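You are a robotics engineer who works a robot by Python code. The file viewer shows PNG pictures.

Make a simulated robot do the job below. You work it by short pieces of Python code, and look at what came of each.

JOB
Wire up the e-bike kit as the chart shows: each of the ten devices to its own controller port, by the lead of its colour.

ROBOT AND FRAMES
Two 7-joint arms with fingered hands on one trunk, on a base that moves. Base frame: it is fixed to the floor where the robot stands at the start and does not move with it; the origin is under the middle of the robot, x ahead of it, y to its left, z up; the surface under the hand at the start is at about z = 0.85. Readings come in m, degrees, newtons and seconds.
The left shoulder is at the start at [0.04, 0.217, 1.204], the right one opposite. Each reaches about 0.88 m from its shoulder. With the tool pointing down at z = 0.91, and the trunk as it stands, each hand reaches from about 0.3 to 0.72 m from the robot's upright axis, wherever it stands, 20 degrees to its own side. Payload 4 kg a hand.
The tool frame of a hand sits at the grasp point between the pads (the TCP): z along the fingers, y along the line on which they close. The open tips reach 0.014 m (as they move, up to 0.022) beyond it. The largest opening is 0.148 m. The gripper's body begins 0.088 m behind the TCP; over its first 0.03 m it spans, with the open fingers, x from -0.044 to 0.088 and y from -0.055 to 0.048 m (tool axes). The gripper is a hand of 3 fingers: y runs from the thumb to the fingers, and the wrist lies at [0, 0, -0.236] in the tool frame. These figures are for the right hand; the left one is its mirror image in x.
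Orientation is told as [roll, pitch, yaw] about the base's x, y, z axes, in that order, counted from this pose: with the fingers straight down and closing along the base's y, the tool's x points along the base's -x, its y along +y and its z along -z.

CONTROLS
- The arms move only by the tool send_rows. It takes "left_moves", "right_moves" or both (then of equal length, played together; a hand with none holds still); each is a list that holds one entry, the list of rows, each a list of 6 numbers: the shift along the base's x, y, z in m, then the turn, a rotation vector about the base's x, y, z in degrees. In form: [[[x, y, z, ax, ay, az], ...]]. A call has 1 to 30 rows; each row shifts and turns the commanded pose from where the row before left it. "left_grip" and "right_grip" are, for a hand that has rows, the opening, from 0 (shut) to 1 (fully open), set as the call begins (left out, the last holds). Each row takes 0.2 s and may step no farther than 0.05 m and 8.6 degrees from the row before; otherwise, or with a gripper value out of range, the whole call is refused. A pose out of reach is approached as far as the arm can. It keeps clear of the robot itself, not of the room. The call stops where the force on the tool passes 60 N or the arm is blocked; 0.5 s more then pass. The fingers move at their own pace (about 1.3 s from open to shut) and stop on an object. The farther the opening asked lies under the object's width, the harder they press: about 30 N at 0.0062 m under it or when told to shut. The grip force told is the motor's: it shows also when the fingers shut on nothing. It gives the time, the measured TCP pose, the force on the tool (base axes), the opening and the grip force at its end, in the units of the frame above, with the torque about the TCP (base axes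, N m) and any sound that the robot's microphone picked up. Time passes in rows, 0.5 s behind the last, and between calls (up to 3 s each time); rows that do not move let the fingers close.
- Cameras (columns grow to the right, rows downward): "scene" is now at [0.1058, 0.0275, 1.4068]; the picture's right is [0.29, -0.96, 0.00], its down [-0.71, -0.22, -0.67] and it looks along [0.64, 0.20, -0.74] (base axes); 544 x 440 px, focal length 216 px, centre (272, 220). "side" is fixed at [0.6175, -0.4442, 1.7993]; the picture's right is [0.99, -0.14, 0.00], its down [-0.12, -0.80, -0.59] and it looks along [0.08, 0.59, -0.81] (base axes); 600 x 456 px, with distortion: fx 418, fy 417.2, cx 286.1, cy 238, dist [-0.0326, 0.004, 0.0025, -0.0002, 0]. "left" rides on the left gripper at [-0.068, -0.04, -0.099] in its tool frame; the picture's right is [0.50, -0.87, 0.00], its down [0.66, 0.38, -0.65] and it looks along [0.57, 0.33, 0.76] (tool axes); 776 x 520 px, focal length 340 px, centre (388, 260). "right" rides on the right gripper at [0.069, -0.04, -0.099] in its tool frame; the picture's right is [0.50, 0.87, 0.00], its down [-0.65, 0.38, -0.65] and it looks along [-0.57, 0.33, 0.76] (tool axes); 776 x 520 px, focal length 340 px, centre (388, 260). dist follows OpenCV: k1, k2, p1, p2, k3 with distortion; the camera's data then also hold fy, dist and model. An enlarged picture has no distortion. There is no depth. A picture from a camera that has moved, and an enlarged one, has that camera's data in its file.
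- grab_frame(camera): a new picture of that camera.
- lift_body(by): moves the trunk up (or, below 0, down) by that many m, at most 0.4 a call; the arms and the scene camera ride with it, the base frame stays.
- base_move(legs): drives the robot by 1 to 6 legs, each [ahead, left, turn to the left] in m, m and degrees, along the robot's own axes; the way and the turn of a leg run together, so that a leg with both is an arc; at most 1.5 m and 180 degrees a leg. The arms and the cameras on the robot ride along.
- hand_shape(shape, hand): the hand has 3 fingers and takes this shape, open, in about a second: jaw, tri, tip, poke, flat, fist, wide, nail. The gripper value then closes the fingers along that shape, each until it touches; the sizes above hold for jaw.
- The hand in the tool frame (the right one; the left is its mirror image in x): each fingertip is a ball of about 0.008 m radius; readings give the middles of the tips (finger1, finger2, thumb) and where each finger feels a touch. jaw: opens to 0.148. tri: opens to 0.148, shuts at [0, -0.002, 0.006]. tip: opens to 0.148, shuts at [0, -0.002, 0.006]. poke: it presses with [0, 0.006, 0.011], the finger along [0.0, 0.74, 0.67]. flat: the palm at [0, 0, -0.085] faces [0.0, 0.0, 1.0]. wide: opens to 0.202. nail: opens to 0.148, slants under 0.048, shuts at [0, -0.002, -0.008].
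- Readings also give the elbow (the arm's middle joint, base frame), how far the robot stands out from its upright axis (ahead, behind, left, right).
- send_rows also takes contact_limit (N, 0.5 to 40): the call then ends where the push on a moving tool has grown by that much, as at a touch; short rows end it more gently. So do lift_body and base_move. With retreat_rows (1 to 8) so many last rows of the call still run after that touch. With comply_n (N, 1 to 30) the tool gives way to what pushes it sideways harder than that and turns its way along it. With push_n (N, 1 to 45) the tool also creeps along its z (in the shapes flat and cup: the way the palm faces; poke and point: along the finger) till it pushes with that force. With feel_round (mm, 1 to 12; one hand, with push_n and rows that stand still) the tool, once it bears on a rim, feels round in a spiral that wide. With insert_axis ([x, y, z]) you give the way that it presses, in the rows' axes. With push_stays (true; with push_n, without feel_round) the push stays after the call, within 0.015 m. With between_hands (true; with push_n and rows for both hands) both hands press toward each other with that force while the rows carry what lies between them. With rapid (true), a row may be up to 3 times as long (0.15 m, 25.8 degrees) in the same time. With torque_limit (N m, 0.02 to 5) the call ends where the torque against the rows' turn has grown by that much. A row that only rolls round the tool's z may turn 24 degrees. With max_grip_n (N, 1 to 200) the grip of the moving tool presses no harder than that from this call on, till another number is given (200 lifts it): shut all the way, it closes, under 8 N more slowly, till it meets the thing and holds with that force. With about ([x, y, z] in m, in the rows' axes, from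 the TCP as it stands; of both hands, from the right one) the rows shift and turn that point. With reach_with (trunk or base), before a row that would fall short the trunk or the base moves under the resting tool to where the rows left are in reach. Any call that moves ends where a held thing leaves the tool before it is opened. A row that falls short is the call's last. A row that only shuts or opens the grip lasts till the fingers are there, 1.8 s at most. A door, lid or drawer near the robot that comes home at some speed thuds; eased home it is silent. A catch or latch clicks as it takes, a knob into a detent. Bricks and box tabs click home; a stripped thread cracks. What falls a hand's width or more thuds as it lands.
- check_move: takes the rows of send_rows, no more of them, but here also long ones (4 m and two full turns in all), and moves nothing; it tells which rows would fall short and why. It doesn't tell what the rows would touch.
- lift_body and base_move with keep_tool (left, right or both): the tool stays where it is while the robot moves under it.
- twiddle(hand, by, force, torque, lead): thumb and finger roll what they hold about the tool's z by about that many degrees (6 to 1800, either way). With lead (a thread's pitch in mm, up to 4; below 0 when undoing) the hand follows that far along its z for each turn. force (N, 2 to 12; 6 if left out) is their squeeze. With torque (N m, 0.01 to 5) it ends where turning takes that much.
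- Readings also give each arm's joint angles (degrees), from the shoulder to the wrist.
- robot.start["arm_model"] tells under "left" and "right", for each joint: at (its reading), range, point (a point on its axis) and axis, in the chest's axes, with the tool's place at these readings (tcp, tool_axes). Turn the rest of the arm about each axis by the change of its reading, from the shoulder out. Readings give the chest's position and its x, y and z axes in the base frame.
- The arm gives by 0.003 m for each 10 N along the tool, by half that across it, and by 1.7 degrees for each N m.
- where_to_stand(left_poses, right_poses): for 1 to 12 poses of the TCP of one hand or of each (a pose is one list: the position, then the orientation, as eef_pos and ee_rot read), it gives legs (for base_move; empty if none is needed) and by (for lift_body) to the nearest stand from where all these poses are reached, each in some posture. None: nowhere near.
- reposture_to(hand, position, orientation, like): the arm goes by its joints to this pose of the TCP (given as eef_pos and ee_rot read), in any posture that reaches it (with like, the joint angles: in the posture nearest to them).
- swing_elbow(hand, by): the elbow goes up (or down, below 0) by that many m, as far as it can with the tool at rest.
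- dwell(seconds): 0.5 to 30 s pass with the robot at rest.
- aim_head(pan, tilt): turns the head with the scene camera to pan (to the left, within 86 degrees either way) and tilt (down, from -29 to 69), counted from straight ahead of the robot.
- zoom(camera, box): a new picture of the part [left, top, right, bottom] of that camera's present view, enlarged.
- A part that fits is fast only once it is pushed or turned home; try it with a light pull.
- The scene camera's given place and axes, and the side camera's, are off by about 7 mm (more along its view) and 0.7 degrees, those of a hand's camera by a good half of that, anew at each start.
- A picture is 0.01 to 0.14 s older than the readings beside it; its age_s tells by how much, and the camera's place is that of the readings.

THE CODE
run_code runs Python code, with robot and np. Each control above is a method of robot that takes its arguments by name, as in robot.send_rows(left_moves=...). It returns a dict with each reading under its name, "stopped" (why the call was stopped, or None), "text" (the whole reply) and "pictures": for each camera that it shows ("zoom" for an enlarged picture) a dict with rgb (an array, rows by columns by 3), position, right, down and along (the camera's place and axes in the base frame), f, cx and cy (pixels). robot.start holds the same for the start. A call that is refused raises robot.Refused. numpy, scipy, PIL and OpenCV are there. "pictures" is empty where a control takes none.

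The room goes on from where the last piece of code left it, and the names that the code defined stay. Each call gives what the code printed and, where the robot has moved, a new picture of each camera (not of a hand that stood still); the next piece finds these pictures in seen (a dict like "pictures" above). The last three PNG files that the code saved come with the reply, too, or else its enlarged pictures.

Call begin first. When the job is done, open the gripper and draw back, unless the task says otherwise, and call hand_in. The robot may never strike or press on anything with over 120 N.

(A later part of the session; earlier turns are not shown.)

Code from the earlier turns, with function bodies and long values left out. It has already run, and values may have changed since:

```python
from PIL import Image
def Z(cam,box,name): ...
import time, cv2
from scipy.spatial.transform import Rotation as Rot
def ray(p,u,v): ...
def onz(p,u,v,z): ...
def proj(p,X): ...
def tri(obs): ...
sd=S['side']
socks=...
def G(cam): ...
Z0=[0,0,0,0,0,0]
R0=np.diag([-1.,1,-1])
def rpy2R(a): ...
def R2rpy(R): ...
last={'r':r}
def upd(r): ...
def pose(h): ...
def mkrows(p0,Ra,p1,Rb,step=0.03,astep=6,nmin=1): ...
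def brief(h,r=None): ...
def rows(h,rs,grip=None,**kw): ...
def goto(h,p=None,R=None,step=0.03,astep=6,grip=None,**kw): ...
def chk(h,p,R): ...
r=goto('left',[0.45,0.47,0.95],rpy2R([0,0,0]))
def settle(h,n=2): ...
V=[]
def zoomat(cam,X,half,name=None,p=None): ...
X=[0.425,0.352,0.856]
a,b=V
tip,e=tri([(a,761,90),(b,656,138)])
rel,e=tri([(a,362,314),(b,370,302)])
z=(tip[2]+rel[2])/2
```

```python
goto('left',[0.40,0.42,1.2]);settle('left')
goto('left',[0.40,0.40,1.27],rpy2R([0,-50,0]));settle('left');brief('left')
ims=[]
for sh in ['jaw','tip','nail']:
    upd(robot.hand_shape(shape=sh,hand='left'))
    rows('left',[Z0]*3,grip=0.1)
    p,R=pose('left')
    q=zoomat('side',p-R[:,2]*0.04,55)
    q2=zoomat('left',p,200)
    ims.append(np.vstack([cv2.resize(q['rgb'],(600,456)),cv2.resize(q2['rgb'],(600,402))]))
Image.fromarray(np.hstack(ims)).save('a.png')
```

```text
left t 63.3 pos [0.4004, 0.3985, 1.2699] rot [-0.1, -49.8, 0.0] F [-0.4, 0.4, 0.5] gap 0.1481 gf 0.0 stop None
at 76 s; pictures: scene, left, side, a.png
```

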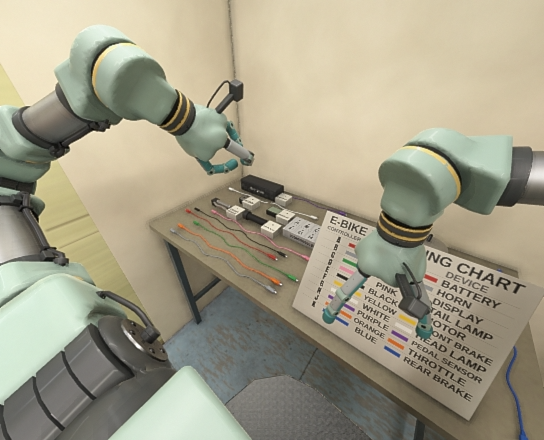

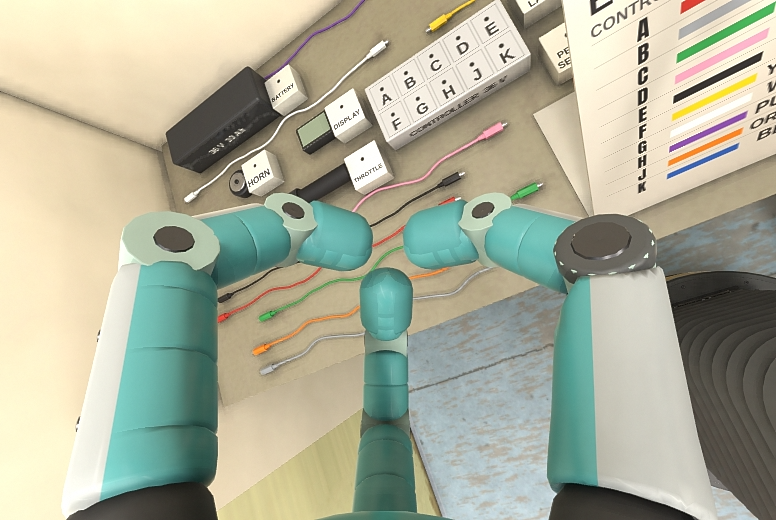

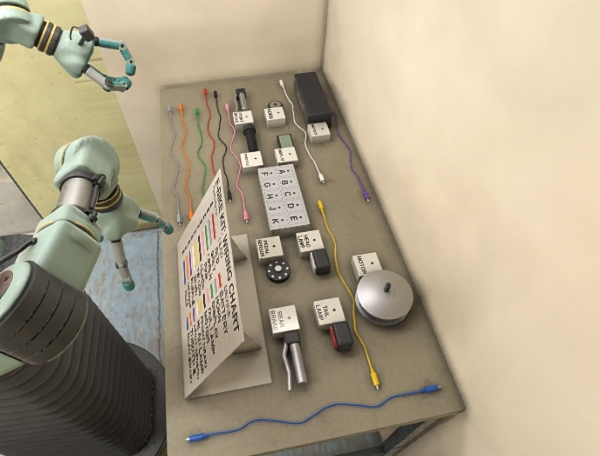

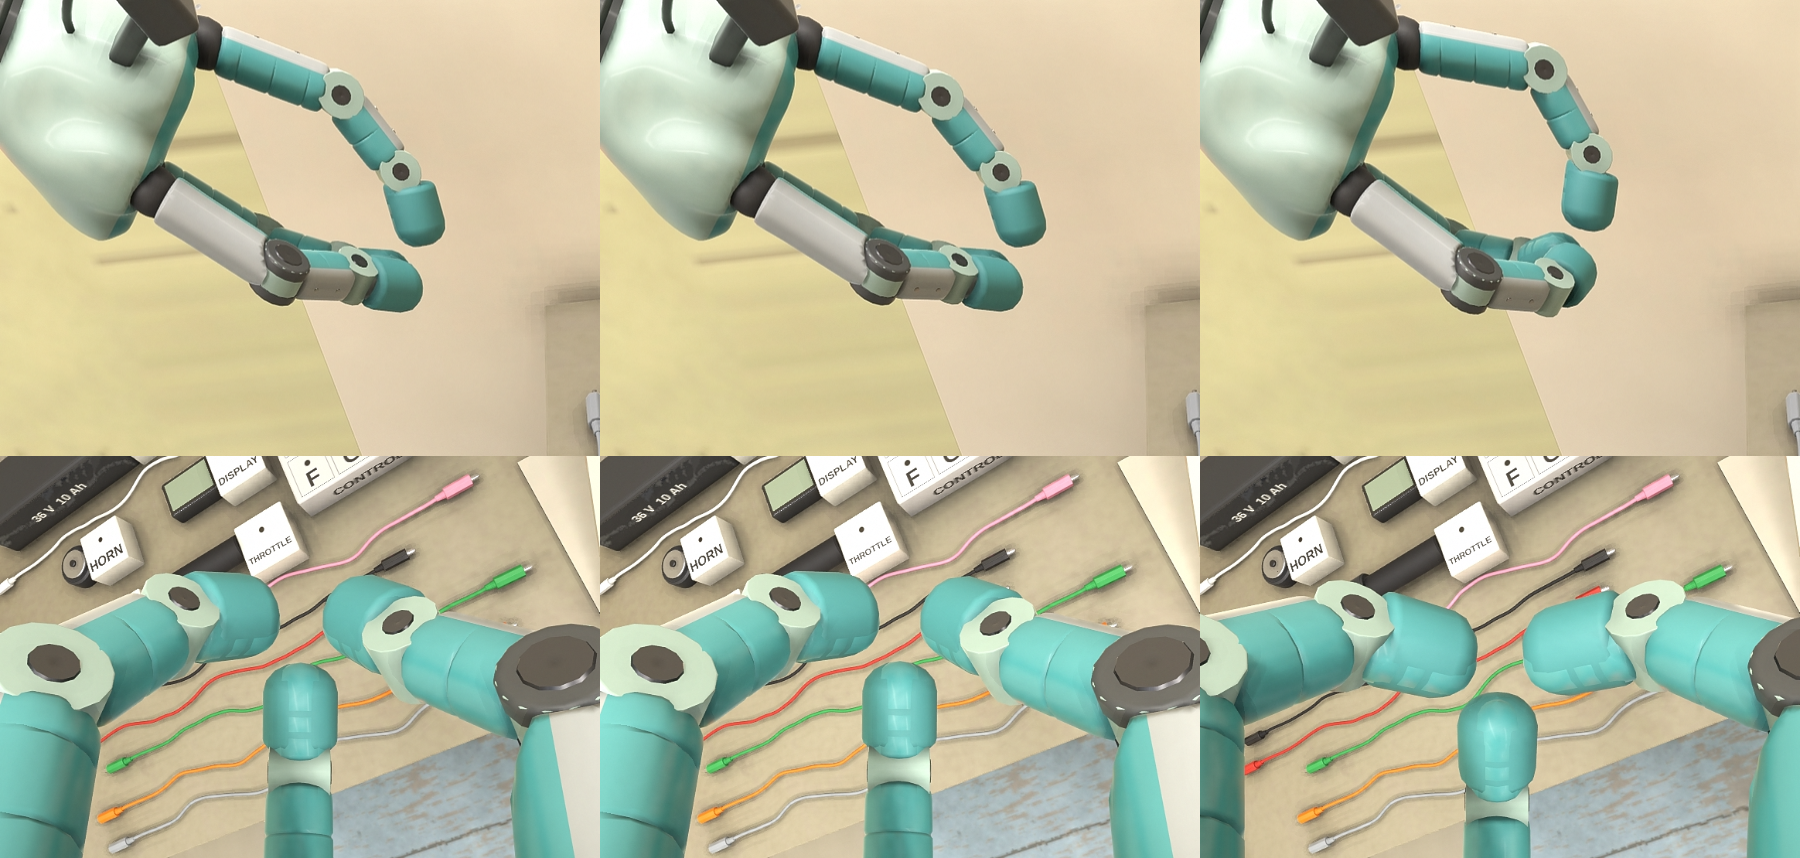

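```python
AM=robot.start['arm_model']
def rod(a,t):
    K=np.array([[0,-a[2],a[1]],[a[2],0,-a[0]],[-a[1],a[0],0]])
    return np.eye(3)+np.sin(t)*K+(1-np.cos(t))*K@K
AMn={h:dict(at=np.array(AM[h]['at']),pt=np.array(AM[h]['point']),ax=np.array([np.array(a)/np.linalg.norm(a) for a in AM[h]['axis']]),rg=np.array(AM[h]['range']),tcp=np.array(AM[h]['tcp']),R=np.array(AM[h]['tool_axes']).T) for h in ['left','right']}
def chest(r=None):
    r=r or last['r']
    return np.array(r['chest position']),np.array(r['chest axes']).T
def fk(h,q,ch=None):
    m=AMn[h];c,C=ch or chest()
    R=C.copy();t=c.copy();pts=[];axs=[]
    for i in range(7):
        P=R@m['pt'][i]+t;a=R@m['ax'][i];pts.append(P);axs.append(a)
        Q=rod(a,np.radians(q[i]-m['at'][i]))
        R=Q@R;t=Q@(t-P)+P
    return R@m['tcp']+t,R@m['R'],np.array(pts),np.array(axs)
for h in ['left','right']:
    p,R,pts,_=fk(h,last['r'][h+'_joint angles'])
    print(p,R2rpy(R),last['r'][h+'_eef_pos'],last['r'][h+'_ee_rot']);print(pts,last['r'][h+'_elbow'])
print(last['r']['text'])
upd(robot.hand_shape(shape='jaw',hand='left'))
r=upd(robot.lift_body(by=0.1))
print(r['text'])
```

```text
[0.3951 0.3977 1.2717] [  0.0301 -49.9268  -0.0256] [0.4004, 0.3984, 1.2698] [-0.1, -49.8, 0.0]
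[[0.0395 0.1477 1.2042]
 [0.0395 0.2178 1.2042]
 [0.0334 0.3252 1.2247]
 [0.0406 0.5732 1.2935]
 [0.105  0.5311 1.3471]
 [0.2148 0.3977 1.4234]
 [0.2569 0.3977 1.388 ]] [0.0399, 0.5709, 1.2951]
[0.3725 0.0695 1.1011] [ 0.0032 -0.0662  0.0104] [0.3773, 0.07, 1.0989] [-0.1, 0.1, -0.1]
[[ 0.0395 -0.1452  1.2043]
 [ 0.0395 -0.2153  1.2043]
 [ 0.1352 -0.2216  1.2574]
 [ 0.362  -0.2066  1.3781]
 [ 0.3832 -0.1153  1.3742]
 [ 0.3722  0.0695  1.3368]
 [ 0.3724  0.0696  1.2818]] [0.3671, -0.2079, 1.3782]
time_s: 75.6
left_eef_pos: [0.4004, 0.3984, 1.2698]
left_ee_rot: [-0.1, -49.8, 0.0]
left_force: [0.6, -0.7, 0.4]
left_mean force: [0.11, 0.03, 0.01]
left_torque: [0.04, 0.0, 0.0]
left_finger_gap: 0.0146
left_gripper_force: 0.1
left_shape: nail
left_fingertips: [[-0.0127, 0.0084, -0.0088], [0.013, 0.0083, -0.0079], [0.0003, -0.0148, -0.0082]]
left_joint angles: [16.6, 101.3, 27.8, 130.5, -115.3, 95.0, -72.7]
left_elbow: [0.0399, 0.5709, 1.2951]
right_eef_pos: [0.3773, 0.07, 1.0989]
right_ee_rot: [-0.1, 0.1, -0.1]
right_force: [-0.3, -0.1, 0.8]
right_mean force: [-0.1, 0.01, 0.05]
right_torque: [0.01, -0.01, 0.0]
right_finger_gap: 0.1481
right_gripper_force: 0.2
right_shape: jaw
right_fingertips: [[0.0706, 0.0414, 0.0059], [-0.071, 0.0407, 0.0058], [-0.0005, -0.0826, 0.0064]]
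right_joint angles: [119.0, 3.3, -98.5, 101.7, -90.7, 94.0, 155.2]
right_elbow: [0.3671, -0.2079, 1.3782]
left joints allow a turn about the tool's z of: [100.0, -250.0]
trunk travel left (down, up): [-0.375, 0.131]
robot x, y, heading: [-0.0012, -0.0011, -0.1]
stands out: [0.459, 0.276, 0.65, 0.277]
chest position: [0.0039, 0.0036, 1.2034]
chest axes: [[1.0, 0.0, -0.0032], [0.0, 1.0, -0.0022], [0.0032, 0.0022, 1.0]]
head pan, tilt: [40.0, 35.1]
time_s: 78.5
left_eef_pos: [0.4003, 0.4013, 1.3698]
left_ee_rot: [-0.2, -49.8, 0.0]
left_force: [0.0, 0.3, 0.6]
left_torque: [0.0, 0.01, -0.02]
left_finger_gap: 0.1476
left_gripper_force: 0.0
left_shape: jaw
left_fingertips: [[-0.0714, 0.0409, 0.0061], [0.0702, 0.0403, 0.0061], [0.0005, -0.0827, 0.006]]
left_joint angles: [15.5, 100.9, 29.4, 130.3, -115.7, 95.8, -73.2]
left_elbow: [0.0438, 0.5738, 1.3934]
right_eef_pos: [0.3771, 0.0709, 1.199]
right_ee_rot: [-0.2, 0.2, -0.1]
right_force: [0.4, 1.5, 0.4]
right_torque: [0.0, -0.01, 0.03]
right_finger_gap: 0.1481
right_gripper_force: 0.0
right_shape: jaw
right_fingertips: [[0.0706, 0.0414, 0.0059], [-0.071, 0.0407, 0.0058], [-0.0005, -0.0826, 0.0064]]
right_joint angles: [119.1, 3.2, -98.6, 101.6, -90.6, 94.0, 155.2]
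right_elbow: [0.3645, -0.2044, 1.4778]
trunk travel left (down, up): [-0.475, 0.031]
robot x, y, heading: [-0.0012, -0.0011, -0.1]
stands out: [0.464, 0.276, 0.65, 0.277]
chest position: [0.0043, 0.0041, 1.3041]
chest axes: [[1.0, 0.0, -0.0034], [0.0, 1.0, -0.0024], [0.0034, 0.0024, 1.0]]
head pan, tilt: [40.0, 35.1]
at 78 s; pictures: scene, right, left, side
```

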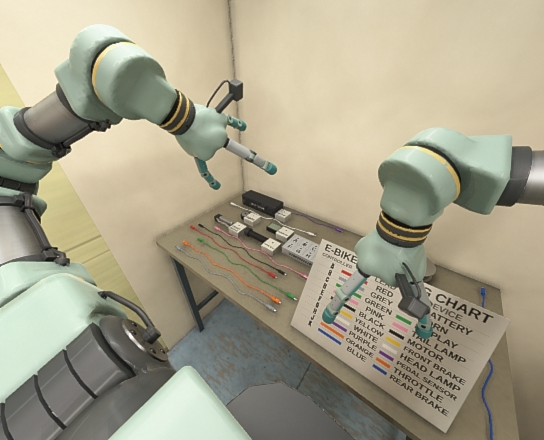

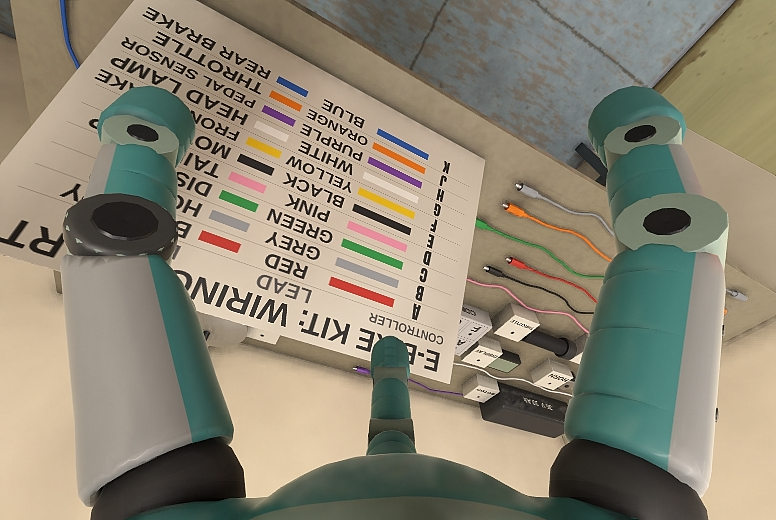

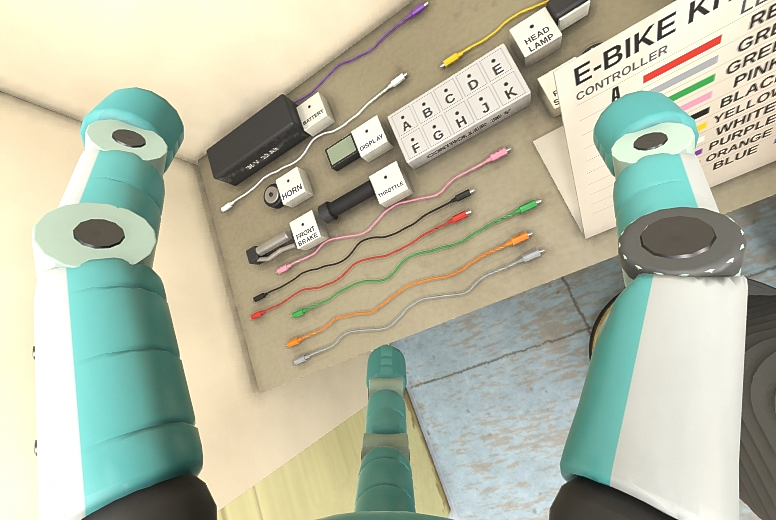

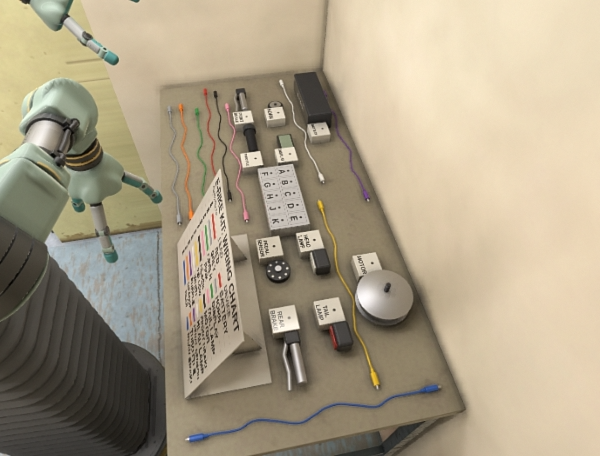

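```python
goto('right',[0.36,0.0,1.33]);settle('right')
print(chk('right',[0.33,-0.25,1.38],rpy2R([0,0,0]))['text'])
goto('right',[0.33,-0.25,1.38]);settle('right');brief('right')
r=upd(robot.base_move(legs=[[0.05,0.28,0]]))
print(r['text'])
r=upd(robot.aim_head(pan=10,tilt=45))
```

```text
every row is in reach
right fingertips at the last pose, as now bent (base frame): [[0.258, -0.207, 1.373], [0.4, -0.207, 1.373], [0.329, -0.33, 1.373]]
right t 84.5 pos [0.3278, -0.249, 1.3775] rot [-0.1, 0.1, -0.1] F [-0.6, 0.6, 0.4] gap 0.1481 gf 0.0 stop None
time_s: 86.8
left_eef_pos: [0.4517, 0.6695, 1.3723]
left_ee_rot: [0.3, -49.8, -0.5]
left_force: [0.3, 0.5, 0.1]
left_torque: [-0.01, 0.01, -0.02]
left_finger_gap: 0.1476
left_gripper_force: 0.0
left_shape: jaw
left_fingertips: [[-0.0714, 0.0409, 0.0061], [0.0702, 0.0403, 0.0061], [0.0005, -0.0827, 0.006]]
left_joint angles: [15.3, 101.1, 29.4, 130.2, -115.6, 95.7, -73.2]
left_elbow: [0.0951, 0.8496, 1.3932]
right_eef_pos: [0.3744, 0.0215, 1.377]
right_ee_rot: [0.1, 0.1, -0.4]
right_force: [-0.1, -0.7, -0.1]
right_torque: [0.03, -0.03, 0.01]
right_finger_gap: 0.1481
right_gripper_force: 0.0
right_shape: jaw
right_fingertips: [[0.0706, 0.0414, 0.0059], [-0.071, 0.0407, 0.0058], [-0.0005, -0.0826, 0.0064]]
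right_joint angles: [149.0, 49.0, -106.2, 110.5, -92.5, 131.9, 103.7]
right_elbow: [0.2292, -0.1963, 1.5232]
trunk travel left (down, up): [-0.474, 0.032]
robot x, y, heading: [0.0503, 0.2773, -0.6]
stands out: [0.462, 0.276, 0.644, 0.55]
chest position: [0.0523, 0.273, 1.3041]
chest axes: [[1.0, -0.0051, -0.0019], [0.0051, 1.0, 0.0024], [0.0018, -0.0024, 1.0]]
head pan, tilt: [40.0, 35.1]
at 88 s; pictures: scene, right, left, side
```

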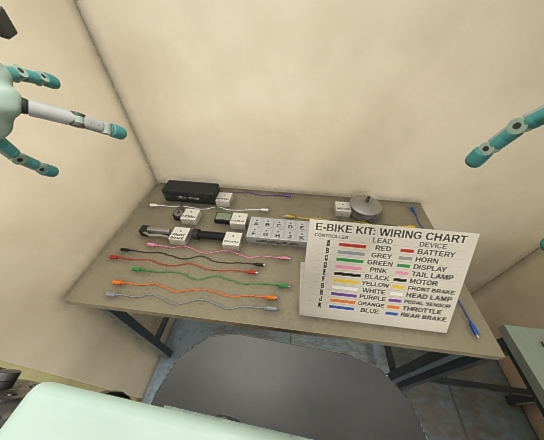

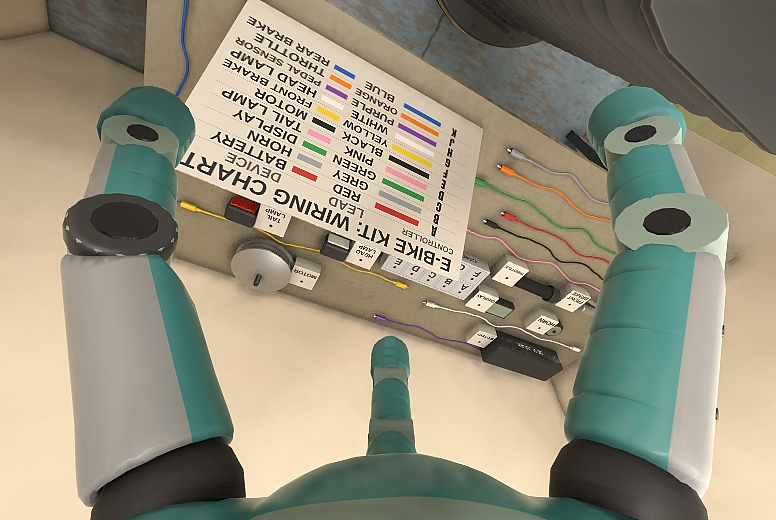

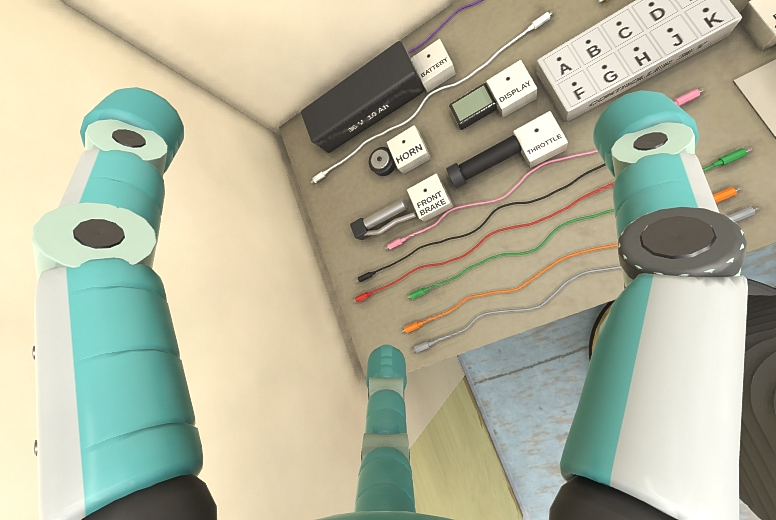

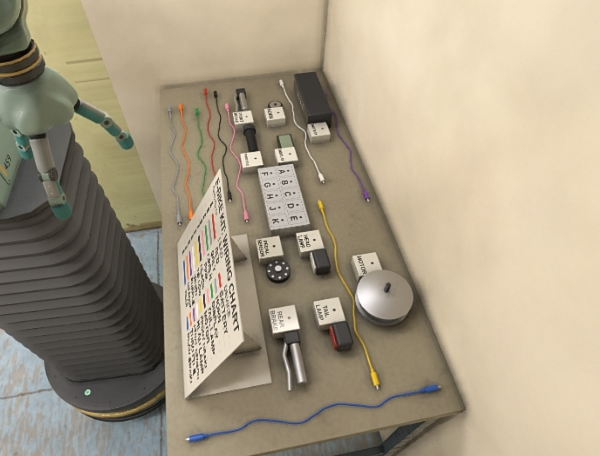

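```python
CAL={'left':[],'right':[]}
def snap(h):
    p=G(h); P,R=pose(h); p['P']=P;p['R']=R; return p
tg=[([0.55,0.5,1.25],[0,-50,0]),([0.66,0.48,1.08],[0,-50,0]),([0.66,0.6,1.08],[-15,-40,0]),([0.70,0.62,1.05],[-20,-30,-30]),([0.68,0.55,1.05],[-25,-10,-50]),([0.66,0.65,1.05],[0,-30,30]),([0.66,0.5,1.05],[0,-20,0])]
for p,a in tg:
    t=chk('left',p,rpy2R(a))['text']
    if not t.startswith('every'): print(p,a,t); continue
    goto('left',p,rpy2R(a));settle('left',3);brief('left');print(last['r']['left_elbow'],last['r']['left_joint angles'])
    CAL['left'].append(snap('left'))
def sheet(ims,n=3,s=1.0):
    ims=[cv2.resize(i,None,fx=s,fy=s,interpolation=cv2.INTER_AREA) for i in ims]
    while len(ims)%n: ims.append(np.zeros_like(ims[0]))
    return np.vstack([np.hstack(ims[i:i+n]) for i in range(0,len(ims),n)])
Image.fromarray(sheet([c['rgb'] for c in CAL['left']],3,0.8)).save('a.png')
```

```text
left t 91.7 pos [0.5484, 0.5014, 1.2507] rot [0.3, -50.0, -0.4] F [0.5, -0.4, -0.8] gap 0.1476 gf 0.1 stop None
[0.2625, 0.7354, 1.5169] [-34.7, 134.9, 43.7, 139.6, -142.8, 71.9, -8.3]
[0.66, 0.48, 1.08] [0, -50, 0] left hand would fall short: row 3 (row 3: joint 1, 5 at its end (1 is at the shoulder); short by 0.035 m and 1.0 degrees; another posture of the arm reaches the last pose; with reach_with the robot looks for a place from which the rows are in reach)
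left fingertips at the last pose, as now bent (base frame): [[0.711, 0.52, 1.13], [0.62, 0.52, 1.021], [0.666, 0.397, 1.076]]
left t 95.2 pos [0.6616, 0.5988, 1.0802] rot [-15.1, -39.9, 0.0] F [0.6, -0.3, 0.9] gap 0.1476 gf 0.2 stop None
[0.3018, 0.7727, 1.4021] [-58.6, 126.8, 32.8, 102.4, -112.3, 20.4, -38.3]
[0.7, 0.62, 1.05] [-20, -30, -30] left hand would fall short: row 2 (row 2: joint 1, 2, 7 at its end (1 is at the shoulder); short by 0.012 m and 7.0 degrees; another posture of the arm reaches the last pose; with reach_with the robot looks for a place from which the rows are in reach)
left fingertips at the last pose, as now bent (base frame): [[0.78, 0.616, 1.068], [0.674, 0.677, 0.997], [0.651, 0.557, 1.069]]
[0.68, 0.55, 1.05] [-25, -10, -50] left hand would fall short: row 3, 4 (row 3: joint 1, 2 at its end (1 is at the shoulder); short by 0.011 m and 11.0 degrees; no clear posture reaches the last pose from here; it does with the base 0.1 m ahead and 0.0 to the left; it does with the tool turned by [-1.0, -14.0, 6.0] degrees about the base axes; with reach_with the robot looks for a place from which the rows are in reach)
left fingertips at the last pose, as now bent (base frame): [[0.754, 0.516, 1.039], [0.664, 0.623, 1.014], [0.618, 0.504, 1.078]]
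left t 98.8 pos [0.661, 0.6505, 1.0492] rot [-0.1, -30.0, 29.9] F [0.8, 0.0, -0.2] gap 0.1476 gf 0.1 stop None
[0.3641, 0.7147, 1.4165] [-62.3, 140.0, 33.7, 97.2, -123.5, 56.0, -9.3]
[0.66, 0.5, 1.05] [0, -20, 0] left hand would fall short: row 2 (row 2: joint 1, 2 at its end (1 is at the shoulder); short by 0.02 m and 4.0 degrees; another posture of the arm reaches the last pose; with reach_with the robot looks for a place from which the rows are in reach)
left fingertips at the last pose, as now bent (base frame): [[0.728, 0.541, 1.069], [0.595, 0.54, 1.02], [0.662, 0.417, 1.045]]
at 99 s; pictures: scene, left, side, a.png
```

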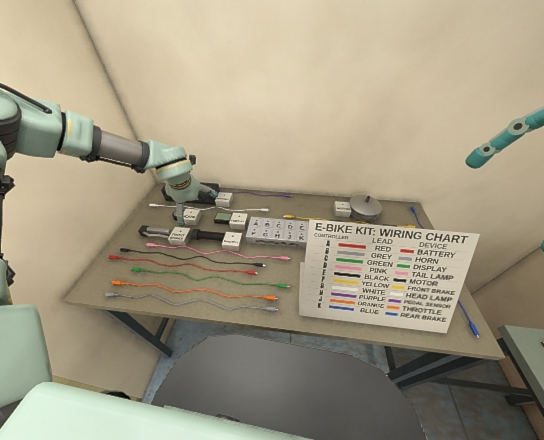

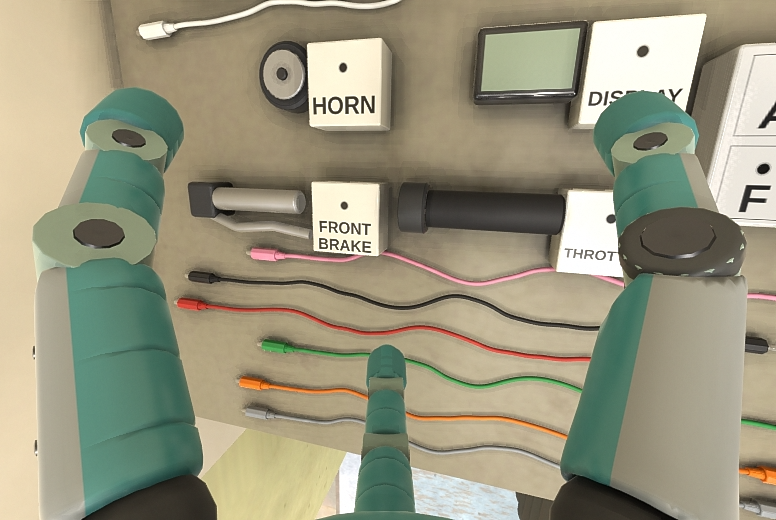

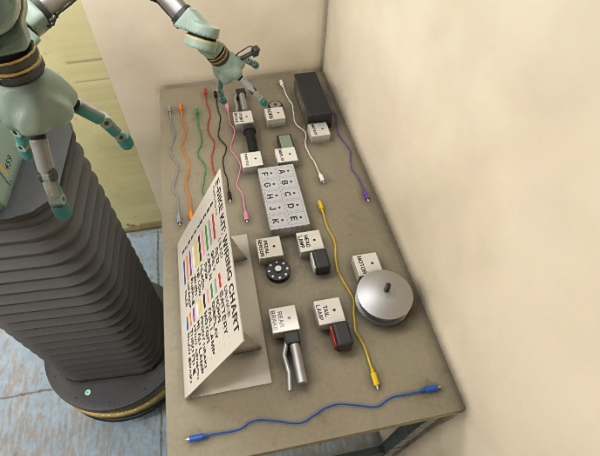

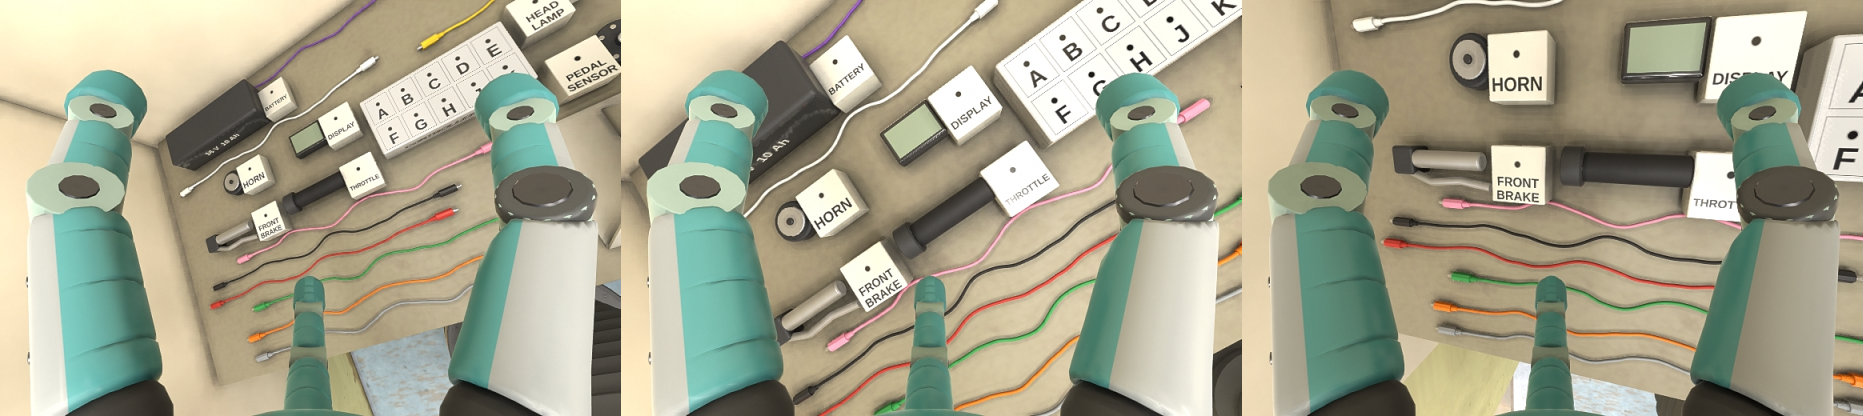

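```python
def rotlog(R):
    c=np.clip((np.trace(R)-1)/2,-1,1);t=np.arccos(c)
    v=np.array([R[2,1]-R[1,2],R[0,2]-R[2,0],R[1,0]-R[0,1]])
    if t<1e-6: return v/2
    if t>3.1: return Rot.from_matrix(R).as_rotvec()
    return v*t/(2*np.sin(t))
def ik(h,p,R,q0,ch=None,it=60,center=0.0,marg=3):
    m=AMn[h];q=np.array(q0,float);lo=m['rg'][:,0]+marg;hi=m['rg'][:,1]-marg;mid=(lo+hi)/2;rng=(hi-lo)/2
    ch=ch or chest()
    for k in range(it):
        P,Q,pts,axs=fk(h,q,ch)
        e=np.r_[p-P,0.3*rotlog(R@Q.T)]
        if np.linalg.norm(e)<3e-4 and (center==0 or k>it*0.6): break
        J=np.vstack([np.cross(axs,P-pts).T,0.3*axs.T])
        free=np.ones(7)
        for _ in range(3):
            Jf=J*free
            Ji=Jf.T@np.linalg.inv(Jf@Jf.T+1e-4*np.eye(6))
            dq=Ji@e
            if center and k<it*0.6:
                g=-center*((q-mid)/rng)**3*free
                dq+=g-Ji@(Jf@g)
            bad=((q<=lo+1e-6)&(dq<0))|((q>=hi-1e-6)&(dq>0))
            if not (bad&(free>0)).any(): break
            free[bad]=0
        mx=np.abs(dq).max()
        if mx>0.35: dq*=0.35/mx
        q=np.clip(q+np.degrees(dq),lo,hi)
    P,Q,pts,axs=fk(h,q,ch)
    return q,np.linalg.norm(np.r_[p-P,0.3*rotlog(R@Q.T)])
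def margin(h,q):
    m=AMn[h];return np.minimum(q-m['rg'][:,0],m['rg'][:,1]-q)
rng_=np.random.default_rng(0)
def iks(h,p,R,n=20,ch=None,center=0.5):
    m=AMn[h];out=[]
    for i in range(n):
        q0=m['rg'][:,0]+(m['rg'][:,1]-m['rg'][:,0])*rng_.uniform(0.1,0.9,7)
        q,e=ik(h,np.array(p),R,q0,ch,center=center,it=80)
        if e<1e-3 and not any(np.abs(q-o).max()<12 for o in out): out.append(q)
    return out
t=time.time()
for p,a in [([0.66,0.5,1.05],[0,-20,0]),([0.71,0.42,0.92],[0,0,0])]:
    for q in iks('left',p,rpy2R(a)):
        print(q.round(0),margin('left',q).min().round(0),fk('left',q)[2][3])
    print(time.time()-t)
```

```text
[  51.   21.  -25.   93.  153.  148. -123.] 11.0 [0.3787 0.6082 1.1101]
[  96.   39. -105.   93. -126.   79.  -54.] 38.0 [0.3924 0.7    1.3272]
[ 106.   36. -122.   93.  101.  -65.  169.] 3.0 [0.3959 0.6836 1.3755]
0.5738747119903564
[  74.  -17.   76.   25.   76.   96. -127.] 6.0 [0.4366 0.4126 1.2121]
[  69.  -15.   50.   25.  -18. -103.  118.] 8.0 [0.4338 0.4203 1.1968]
[  68.    1.  -41.   25.   71. -107.  140.] 23.0 [0.4388 0.4771 1.1903]
[  67.  -12.   29.   25.    4. -108.  124.] 11.0 [0.4328 0.4311 1.1875]
[  79.    5. -104.   26. -107.   88.  -94.] 24.0 [0.4497 0.4909 1.2292]
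1.0605170726776123
at 99 s; pictures: none, as the robot has not moved
```

```python
goto('left',[0.6,0.62,1.25],rpy2R([0,-40,10]));settle('left');brief('left');print(last['r']['left_joint angles'])
p=np.array([0.6,0.55,1.22]);a=[0,-40,0]
q,e=ik('left',p,rpy2R(a),[96,39,-105,93,-126,79,-54],center=0.3);print(q,e,fk('left',q)[2][3])
r=upd(robot.reposture_to(hand='left',position=list(p),orientation=a,like=list(map(float,q))))
print(r['text'])
```

```text
left t 101.6 pos [0.5992, 0.62, 1.2499] rot [0.1, -40.2, 10.1] F [0.1, 0.4, -0.2] gap 0.1476 gf 0.1 stop None
[-28.8, 130.8, 30.6, 118.1, -118.3, 61.0, -31.2]
[ 108.21     58.0529  -94.2709  121.4801 -139.6164   92.1239  -50.7364] 1.0545523534024765e-06 [0.3008 0.7854 1.3717]
time_s: 107.1
left_eef_pos: [0.5995, 0.5509, 1.2193]
left_ee_rot: [-0.3, -39.8, 0.2]
left_force: [-0.3, -0.4, -0.7]
left_torque: [0.02, 0.0, 0.01]
left_finger_gap: 0.1476
left_gripper_force: 0.0
left_shape: jaw
left_fingertips: [[-0.0714, 0.0409, 0.0061], [0.0702, 0.0403, 0.0061], [0.0005, -0.0827, 0.006]]
left_joint angles: [109.1, 58.3, -94.5, 122.2, -139.2, 92.5, -50.5]
left_elbow: [0.2983, 0.7868, 1.3725]
right_eef_pos: [0.3773, 0.0259, 1.3774]
right_ee_rot: [-0.1, 0.1, -0.2]
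right_force: [0.1, -0.4, -1.4]
right_torque: [-0.01, 0.04, 0.01]
right_finger_gap: 0.1481
right_gripper_force: 0.0
right_shape: jaw
right_fingertips: [[0.0706, 0.0414, 0.0059], [-0.071, 0.0407, 0.0058], [-0.0005, -0.0826, 0.0064]]
right_joint angles: [149.1, 49.0, -106.0, 110.5, -92.6, 132.2, 103.7]
right_elbow: [0.229, -0.1966, 1.524]
trunk travel left (down, up): [-0.474, 0.032]
robot x, y, heading: [0.0503, 0.2775, -0.6]
stands out: [0.621, 0.276, 0.578, 0.546]
chest position: [0.0539, 0.2784, 1.3031]
chest axes: [[1.0, -0.005, -0.0036], [0.005, 1.0, -0.0001], [0.0036, 0.0001, 1.0]]
head pan, tilt: [10.0, 45.0]
at 107 s; pictures: scene, left, side
```

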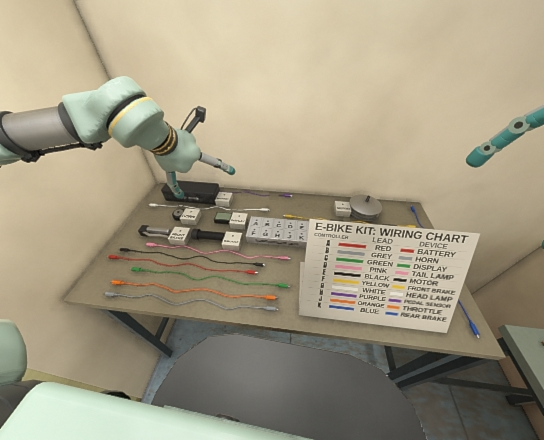

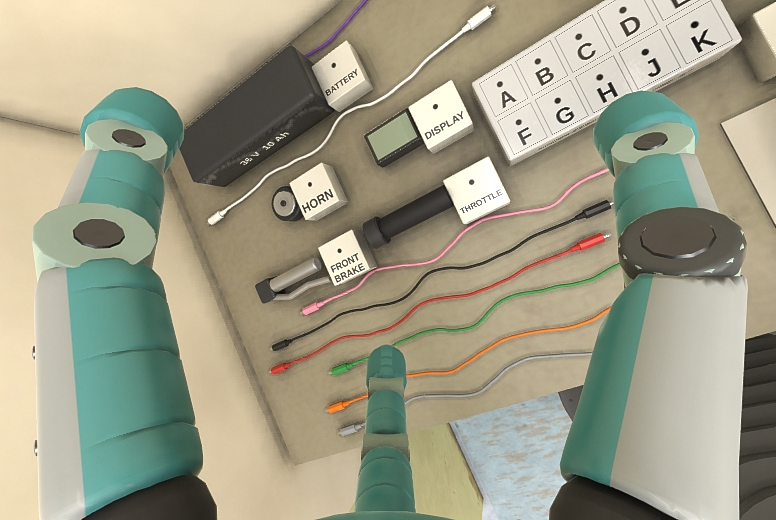

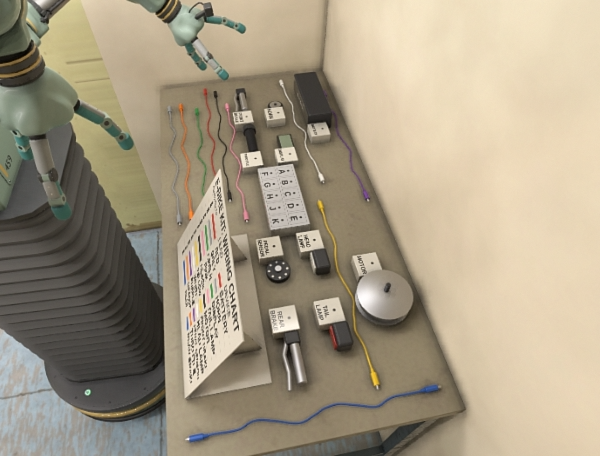

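```python
CAL['left'].append(snap('left'))
tg=[([0.68,0.48,1.08],[0,-50,0]),([0.70,0.50,1.02],[-15,-40,-20]),([0.70,0.62,1.03],[-20,-30,-30]),([0.68,0.58,1.02],[-25,-20,-50]),([0.68,0.5,1.0],[0,-15,0]),([0.70,0.46,1.0],[10,-25,40]),([0.68,0.5,1.0],[20,-25,75]),([0.74,0.44,1.02],[0,-40,10])]
for p,a in tg:
    t=chk('left',p,rpy2R(a))['text']
    if not t.startswith('every'): print(p,a,t); continue
    goto('left',p,rpy2R(a));settle('left',3);brief('left');print(last['r']['left_elbow'],last['r']['left_joint angles'])
    CAL['left'].append(snap('left'))
Image.fromarray(sheet([c['rgb'] for c in CAL['left'][4:]],3,0.8)).save('a.png')
```

```text
left t 109.9 pos [0.6766, 0.4843, 1.0863] rot [0.4, -49.3, -0.3] F [1.1, 0.2, -0.7] gap 0.1476 gf 0.1 stop None
[0.3903, 0.6827, 1.4033] [112.8, 35.1, -135.6, 114.3, -163.7, 63.1, 2.1]
left t 113.2 pos [0.6996, 0.499, 1.0213] rot [-15.2, -40.1, -19.5] F [0.7, 0.5, 0.1] gap 0.1476 gf 0.1 stop None
[0.3647, 0.7344, 1.3273] [99.2, 45.1, -126.1, 87.4, -78.0, 21.5, -89.5]
left t 115.5 pos [0.7005, 0.6198, 1.0268] rot [-20.0, -30.1, -30.3] F [-0.6, 0.6, -0.2] gap 0.1476 gf 0.1 stop None
[0.3718, 0.7294, 1.2897] [89.4, 45.1, -109.6, 49.7, -61.2, 72.8, -156.6]
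[0.68, 0.58, 1.02] [-25, -20, -50] left hand would fall short: row 2 (row 2: joint 7 at its end (1 is at the shoulder); short by 0.021 m and 12.0 degrees; no clear posture reaches the last pose from here; it does with the base 0.1 m ahead and 0.0 to the left; it does with the tool turned by [9.0, -11.0, 5.0] degrees about the base axes; with reach_with the robot looks for a place from which the rows are in reach)
left fingertips at the last pose, as now bent (base frame): [[0.755, 0.545, 1.026], [0.669, 0.647, 0.977], [0.615, 0.538, 1.05]]
left t 119.0 pos [0.6797, 0.4983, 1.0035] rot [0.0, -15.2, 0.0] F [-0.7, -0.1, 1.0] gap 0.1476 gf 0.2 stop None
[0.4173, 0.6552, 1.357] [103.1, 29.7, -127.9, 82.6, -102.5, 59.6, -53.4]
left t 122.8 pos [0.6998, 0.4612, 0.9994] rot [9.9, -24.9, 39.9] F [-0.4, 0.5, 0.2] gap 0.1476 gf 0.1 stop None
[0.4563, 0.5306, 1.3353] [97.8, 9.9, -127.8, 65.1, -116.8, 86.1, -15.8]
[0.68, 0.5, 1.0] [20, -25, 75] left hand would fall short: row 3 (row 3: the arm is stretched; short by 0.006 m and 6.0 degrees; no clear posture reaches the last pose from here; it does with the base 0.1 m ahead and 0.0 to the left; it does with the tool turned by [-4.0, -13.0, -6.0] degrees about the base axes; with reach_with the robot looks for a place from which the rows are in reach)
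left fingertips at the last pose, as now bent (base frame): [[0.656, 0.569, 1.038], [0.623, 0.444, 0.978], [0.756, 0.494, 0.97]]
left t 125.4 pos [0.7398, 0.4403, 1.0194] rot [0.0, -39.7, 10.0] F [-0.2, -0.1, 0.9] gap 0.1476 gf 0.1 stop None
[0.4387, 0.6015, 1.3501] [100.4, 21.3, -127.9, 87.0, -142.0, 61.2, -8.1]
at 125 s; pictures: scene, left, side, a.png
```

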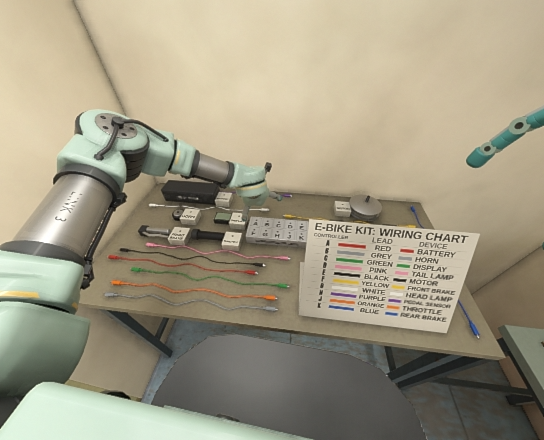

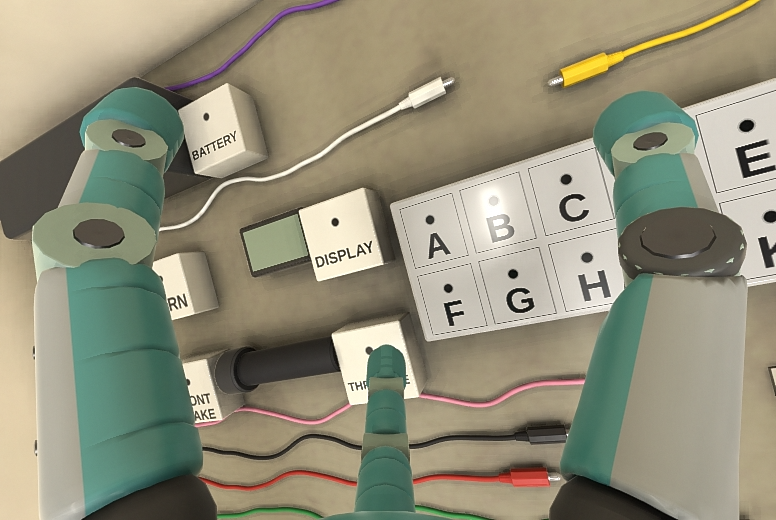

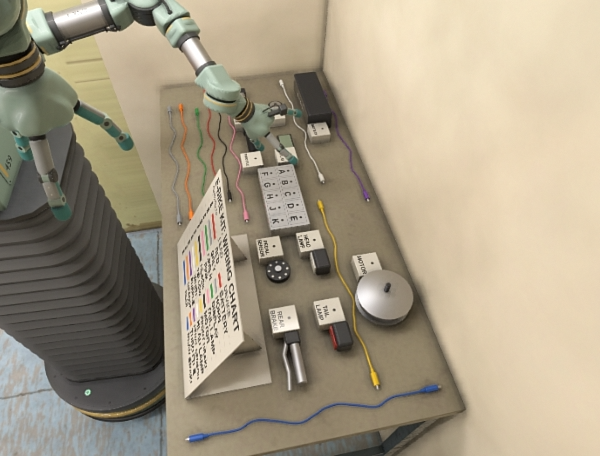

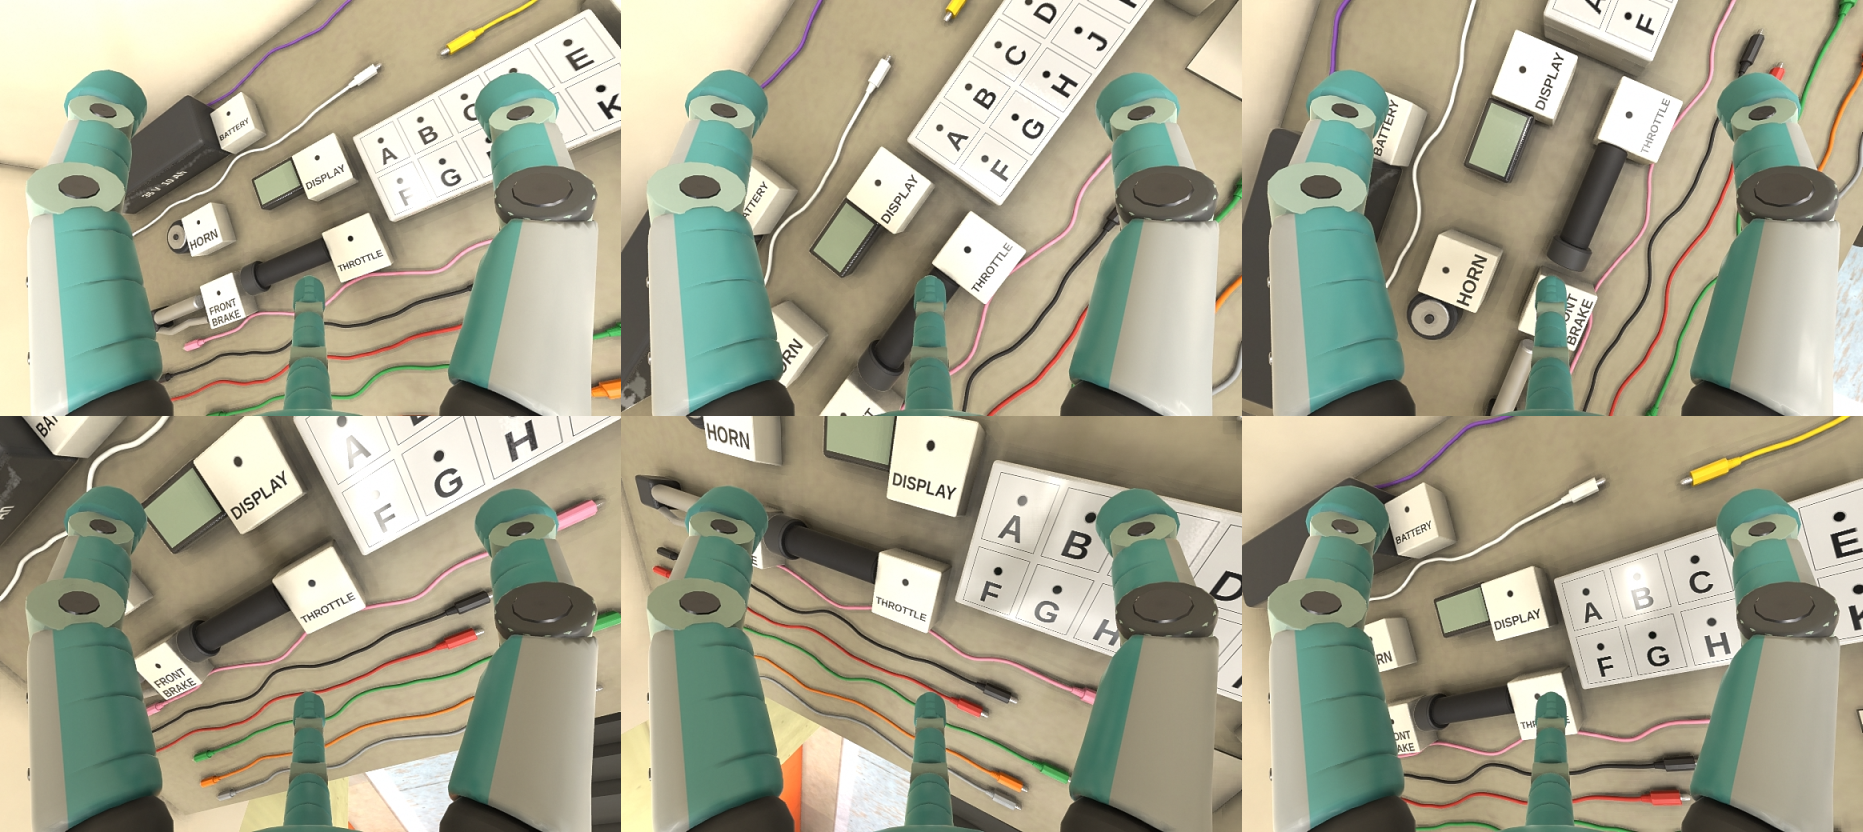

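```python
from scipy.optimize import least_squares
def blobs(img,amin=8,amax=2500):
    g=cv2.cvtColor(img,cv2.COLOR_RGB2GRAY).astype(np.float32)
    bg=cv2.morphologyEx(g,cv2.MORPH_CLOSE,cv2.getStructuringElement(cv2.MORPH_ELLIPSE,(41,41)))
    d=(bg-g)/np.maximum(bg,1)
    n,lab,st,ce=cv2.connectedComponentsWithStats((d>0.38).astype(np.uint8))
    out=[]
    for i in range(1,n):
        x,y,w,h,A=st[i]
        if A<amin or A>amax or x<2 or y<2 or x+w>img.shape[1]-2 or y+h>img.shape[0]-2: continue
        ys,xs=np.nonzero(lab[y:y+h,x:x+w]==i)
        C=np.cov(np.vstack([xs,ys]))+np.eye(2)/12;ev=np.linalg.eigvalsh(C)
        fill=A/(4*np.pi*np.sqrt(ev[0]*ev[1]))
        if fill<0.93 or ev[1]/ev[0]>4 or bg[y+h//2,x+w//2]<140: continue
        m=cv2.dilate((lab[y-2:y+h+2,x-2:x+w+2]==i).astype(np.uint8),np.ones((3,3)))
        dd=d[y-2:y+h+2,x-2:x+w+2];W=np.clip(dd/np.percentile(dd[m>0],60),0,1)*m
        yy,xx=np.mgrid[y-2:y+h+2,x-2:x+w+2]
        out.append(((W*xx).sum()/W.sum()+0.5,(W*yy).sum()/W.sum()+0.5,2*np.sqrt(ev[1])*2))
    return np.array(out).reshape(-1,3)
SOCK={n:onz(sd,u,v,0.89)+np.array([0.005,-0.018,0]) for n,(u,v) in socks.items()}
c3=CAL['left'][3]
for n,(u,v) in dict(A=(501,84),B=(539,63),C=(580,37),D=(623,13),F=(519,122),G=(559,101),H=(600,77),J=(646,52),K=(694,26),display=(435,105),throttle=(472,182),fbrake=(340,250),horn=(310,184),battery=(333,66)).items():
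    SOCK[n]=onz(c3,u,v,0.89)
SOCK['E']=2*SOCK['D']-SOCK['C']
def camT(p):
    C=np.array([p['right'],p['down'],p['along']]).T
    return p['R'].T@(p['position']-p['P']),p['R'].T@C
NOM={'left':camT(CAL['left'][0])}
print([camT(c)[0] for c in CAL['left']][:3],NOM)
def getobs(cs,tol):
    obs=[]
    for i,c in enumerate(cs):
        B=blobs(c['rgb'])
        for n,X in SOCK.items():
            if (X-c['position'])@c['along']<0.05 or len(B)==0: continue
            uv=proj(c,X);d=np.linalg.norm(B[:,:2]-uv,axis=1);j=d.argmin()
            dist=(X-c['position'])@c['along']
            if d[j]*dist/c['f']<tol: obs.append((i,n,B[j,0],B[j,1]))
    return obs
def bundle(h,cs,obs,fixS=False):
    names=sorted({o[1] for o in obs if fixS or sum(k[1]==o[1] for k in obs)>=2}); obs=[o for o in obs if o[1] in names]
    t0,C0=NOM[h]; nv=len(cs)
    def res(x):
        t=t0+x[:3];C=C0@Rot.from_rotvec(x[3:6]).as_matrix();f=339.7*(1+x[6])
        Xs=x[7:7+3*len(names)].reshape(-1,3);dv=x[7+3*len(names):].reshape(-1,6);out=[]
        Rs=[Rot.from_rotvec(dv[i,3:]).as_matrix()@cs[i]['R'] for i in range(nv)]
        for i,n,u,v in obs:
            c=cs[i];q=(Rs[i]@C).T@(Xs[names.index(n)]-(c['P']+dv[i,:3]+Rs[i]@t))
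            out+=[(388+f*q[0]/q[2]-u)/0.4,(260+f*q[1]/q[2]-v)/0.4]
        ex=((Xs-np.array([SOCK[n] for n in names]))/0.0007).ravel() if fixS else []
        return np.r_[out,(dv[:,:3]/0.0004).ravel(),(dv[:,3:]/0.0015).ravel(),x[:3]/0.005,x[3:6]/0.01,x[6]/0.0005,ex]
    x0=np.r_[np.zeros(7),np.ravel([SOCK[n] for n in names]),np.zeros(6*nv)]
    s=least_squares(res,x0,loss='soft_l1',x_scale=0.001);x=s.x
    e=res(x)[:2*len(obs)]*0.4
    print('n',len(obs),'rms',np.sqrt((e**2).mean()),'max',abs(e).max(),'dt',x[:3],'drot',np.degrees(x[3:6]),x[6])
    print(x[7+3*len(names):].reshape(-1,6)*[1000,1000,1000,57.3,57.3,57.3])
    return (t0+x[:3],C0@Rot.from_rotvec(x[3:6]).as_matrix()),dict(zip(names,x[7:7+3*len(names)].reshape(-1,3)))
obs=getobs(CAL['left'],0.012)
HE={}
HE['left'],SS=bundle('left',CAL['left'],obs)
for n in SS: print(n,SS[n],sum(o[1]==n for o in obs))
```

```text
[array([-0.0697, -0.0402, -0.099 ]), array([-0.0711, -0.0397, -0.0998]), array([-0.0689, -0.0404, -0.1007])] {'left': (array([-0.0697, -0.0402, -0.099 ]), array([[ 0.4994,  0.6572,  0.5645],
       [-0.8664,  0.378 ,  0.3263],
       [ 0.001 , -0.652 ,  0.7582]]))}
n 69 rms 0.06945155007732322 max 0.24240630615304326 dt [0.0009 0.0008 0.0002] drot [-0.0572 -0.1944 -0.2622] -3.173311111140361e-05
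[[ 0.1644  0.0079  0.0649 -0.0071 -0.0666  0.0292]
 [ 0.309   0.5015  0.4017  0.0319 -0.0813 -0.0123]
 [ 0.0117 -0.2257 -0.0912 -0.0286  0.0012  0.023 ]
 [ 0.0606  0.0323 -0.004   0.0182 -0.0171 -0.0074]
 [-0.3032 -0.4018  0.051  -0.0811  0.0398 -0.0077]
 [ 0.334  -0.0502 -0.1864  0.0276 -0.0335 -0.0578]
 [ 0.0061  0.1196  0.1348  0.0064 -0.0045 -0.0174]
 [-0.8161 -0.7124 -0.2156 -0.0507  0.0462 -0.0181]
 [ 0.1393  0.1548  0.012   0.0195 -0.0088  0.0356]
 [-0.3455  0.358  -0.0882  0.0148  0.0466  0.0626]]
A [0.756  0.4489 0.8912] 6
B [0.7578 0.4028 0.8913] 5
C [0.7596 0.3567 0.8912] 6
D [0.7616 0.3104 0.8907] 2
E [0.7631 0.2645 0.8913] 3
F [0.704  0.4469 0.8912] 6
G [0.7057 0.4008 0.8912] 7
H [0.7075 0.3547 0.8912] 4
J [0.7094 0.3084 0.8908] 4
K [0.7111 0.2623 0.8909] 3
battery [0.9006 0.633  0.8855] 2
display [0.7741 0.5278 0.8853] 8
fbrake [0.6558 0.7334 0.8859] 3
horn [0.7658 0.738  0.8852] 3
throttle [0.6639 0.5236 0.8852] 7
at 125 s; pictures: none, as the robot has not moved
```

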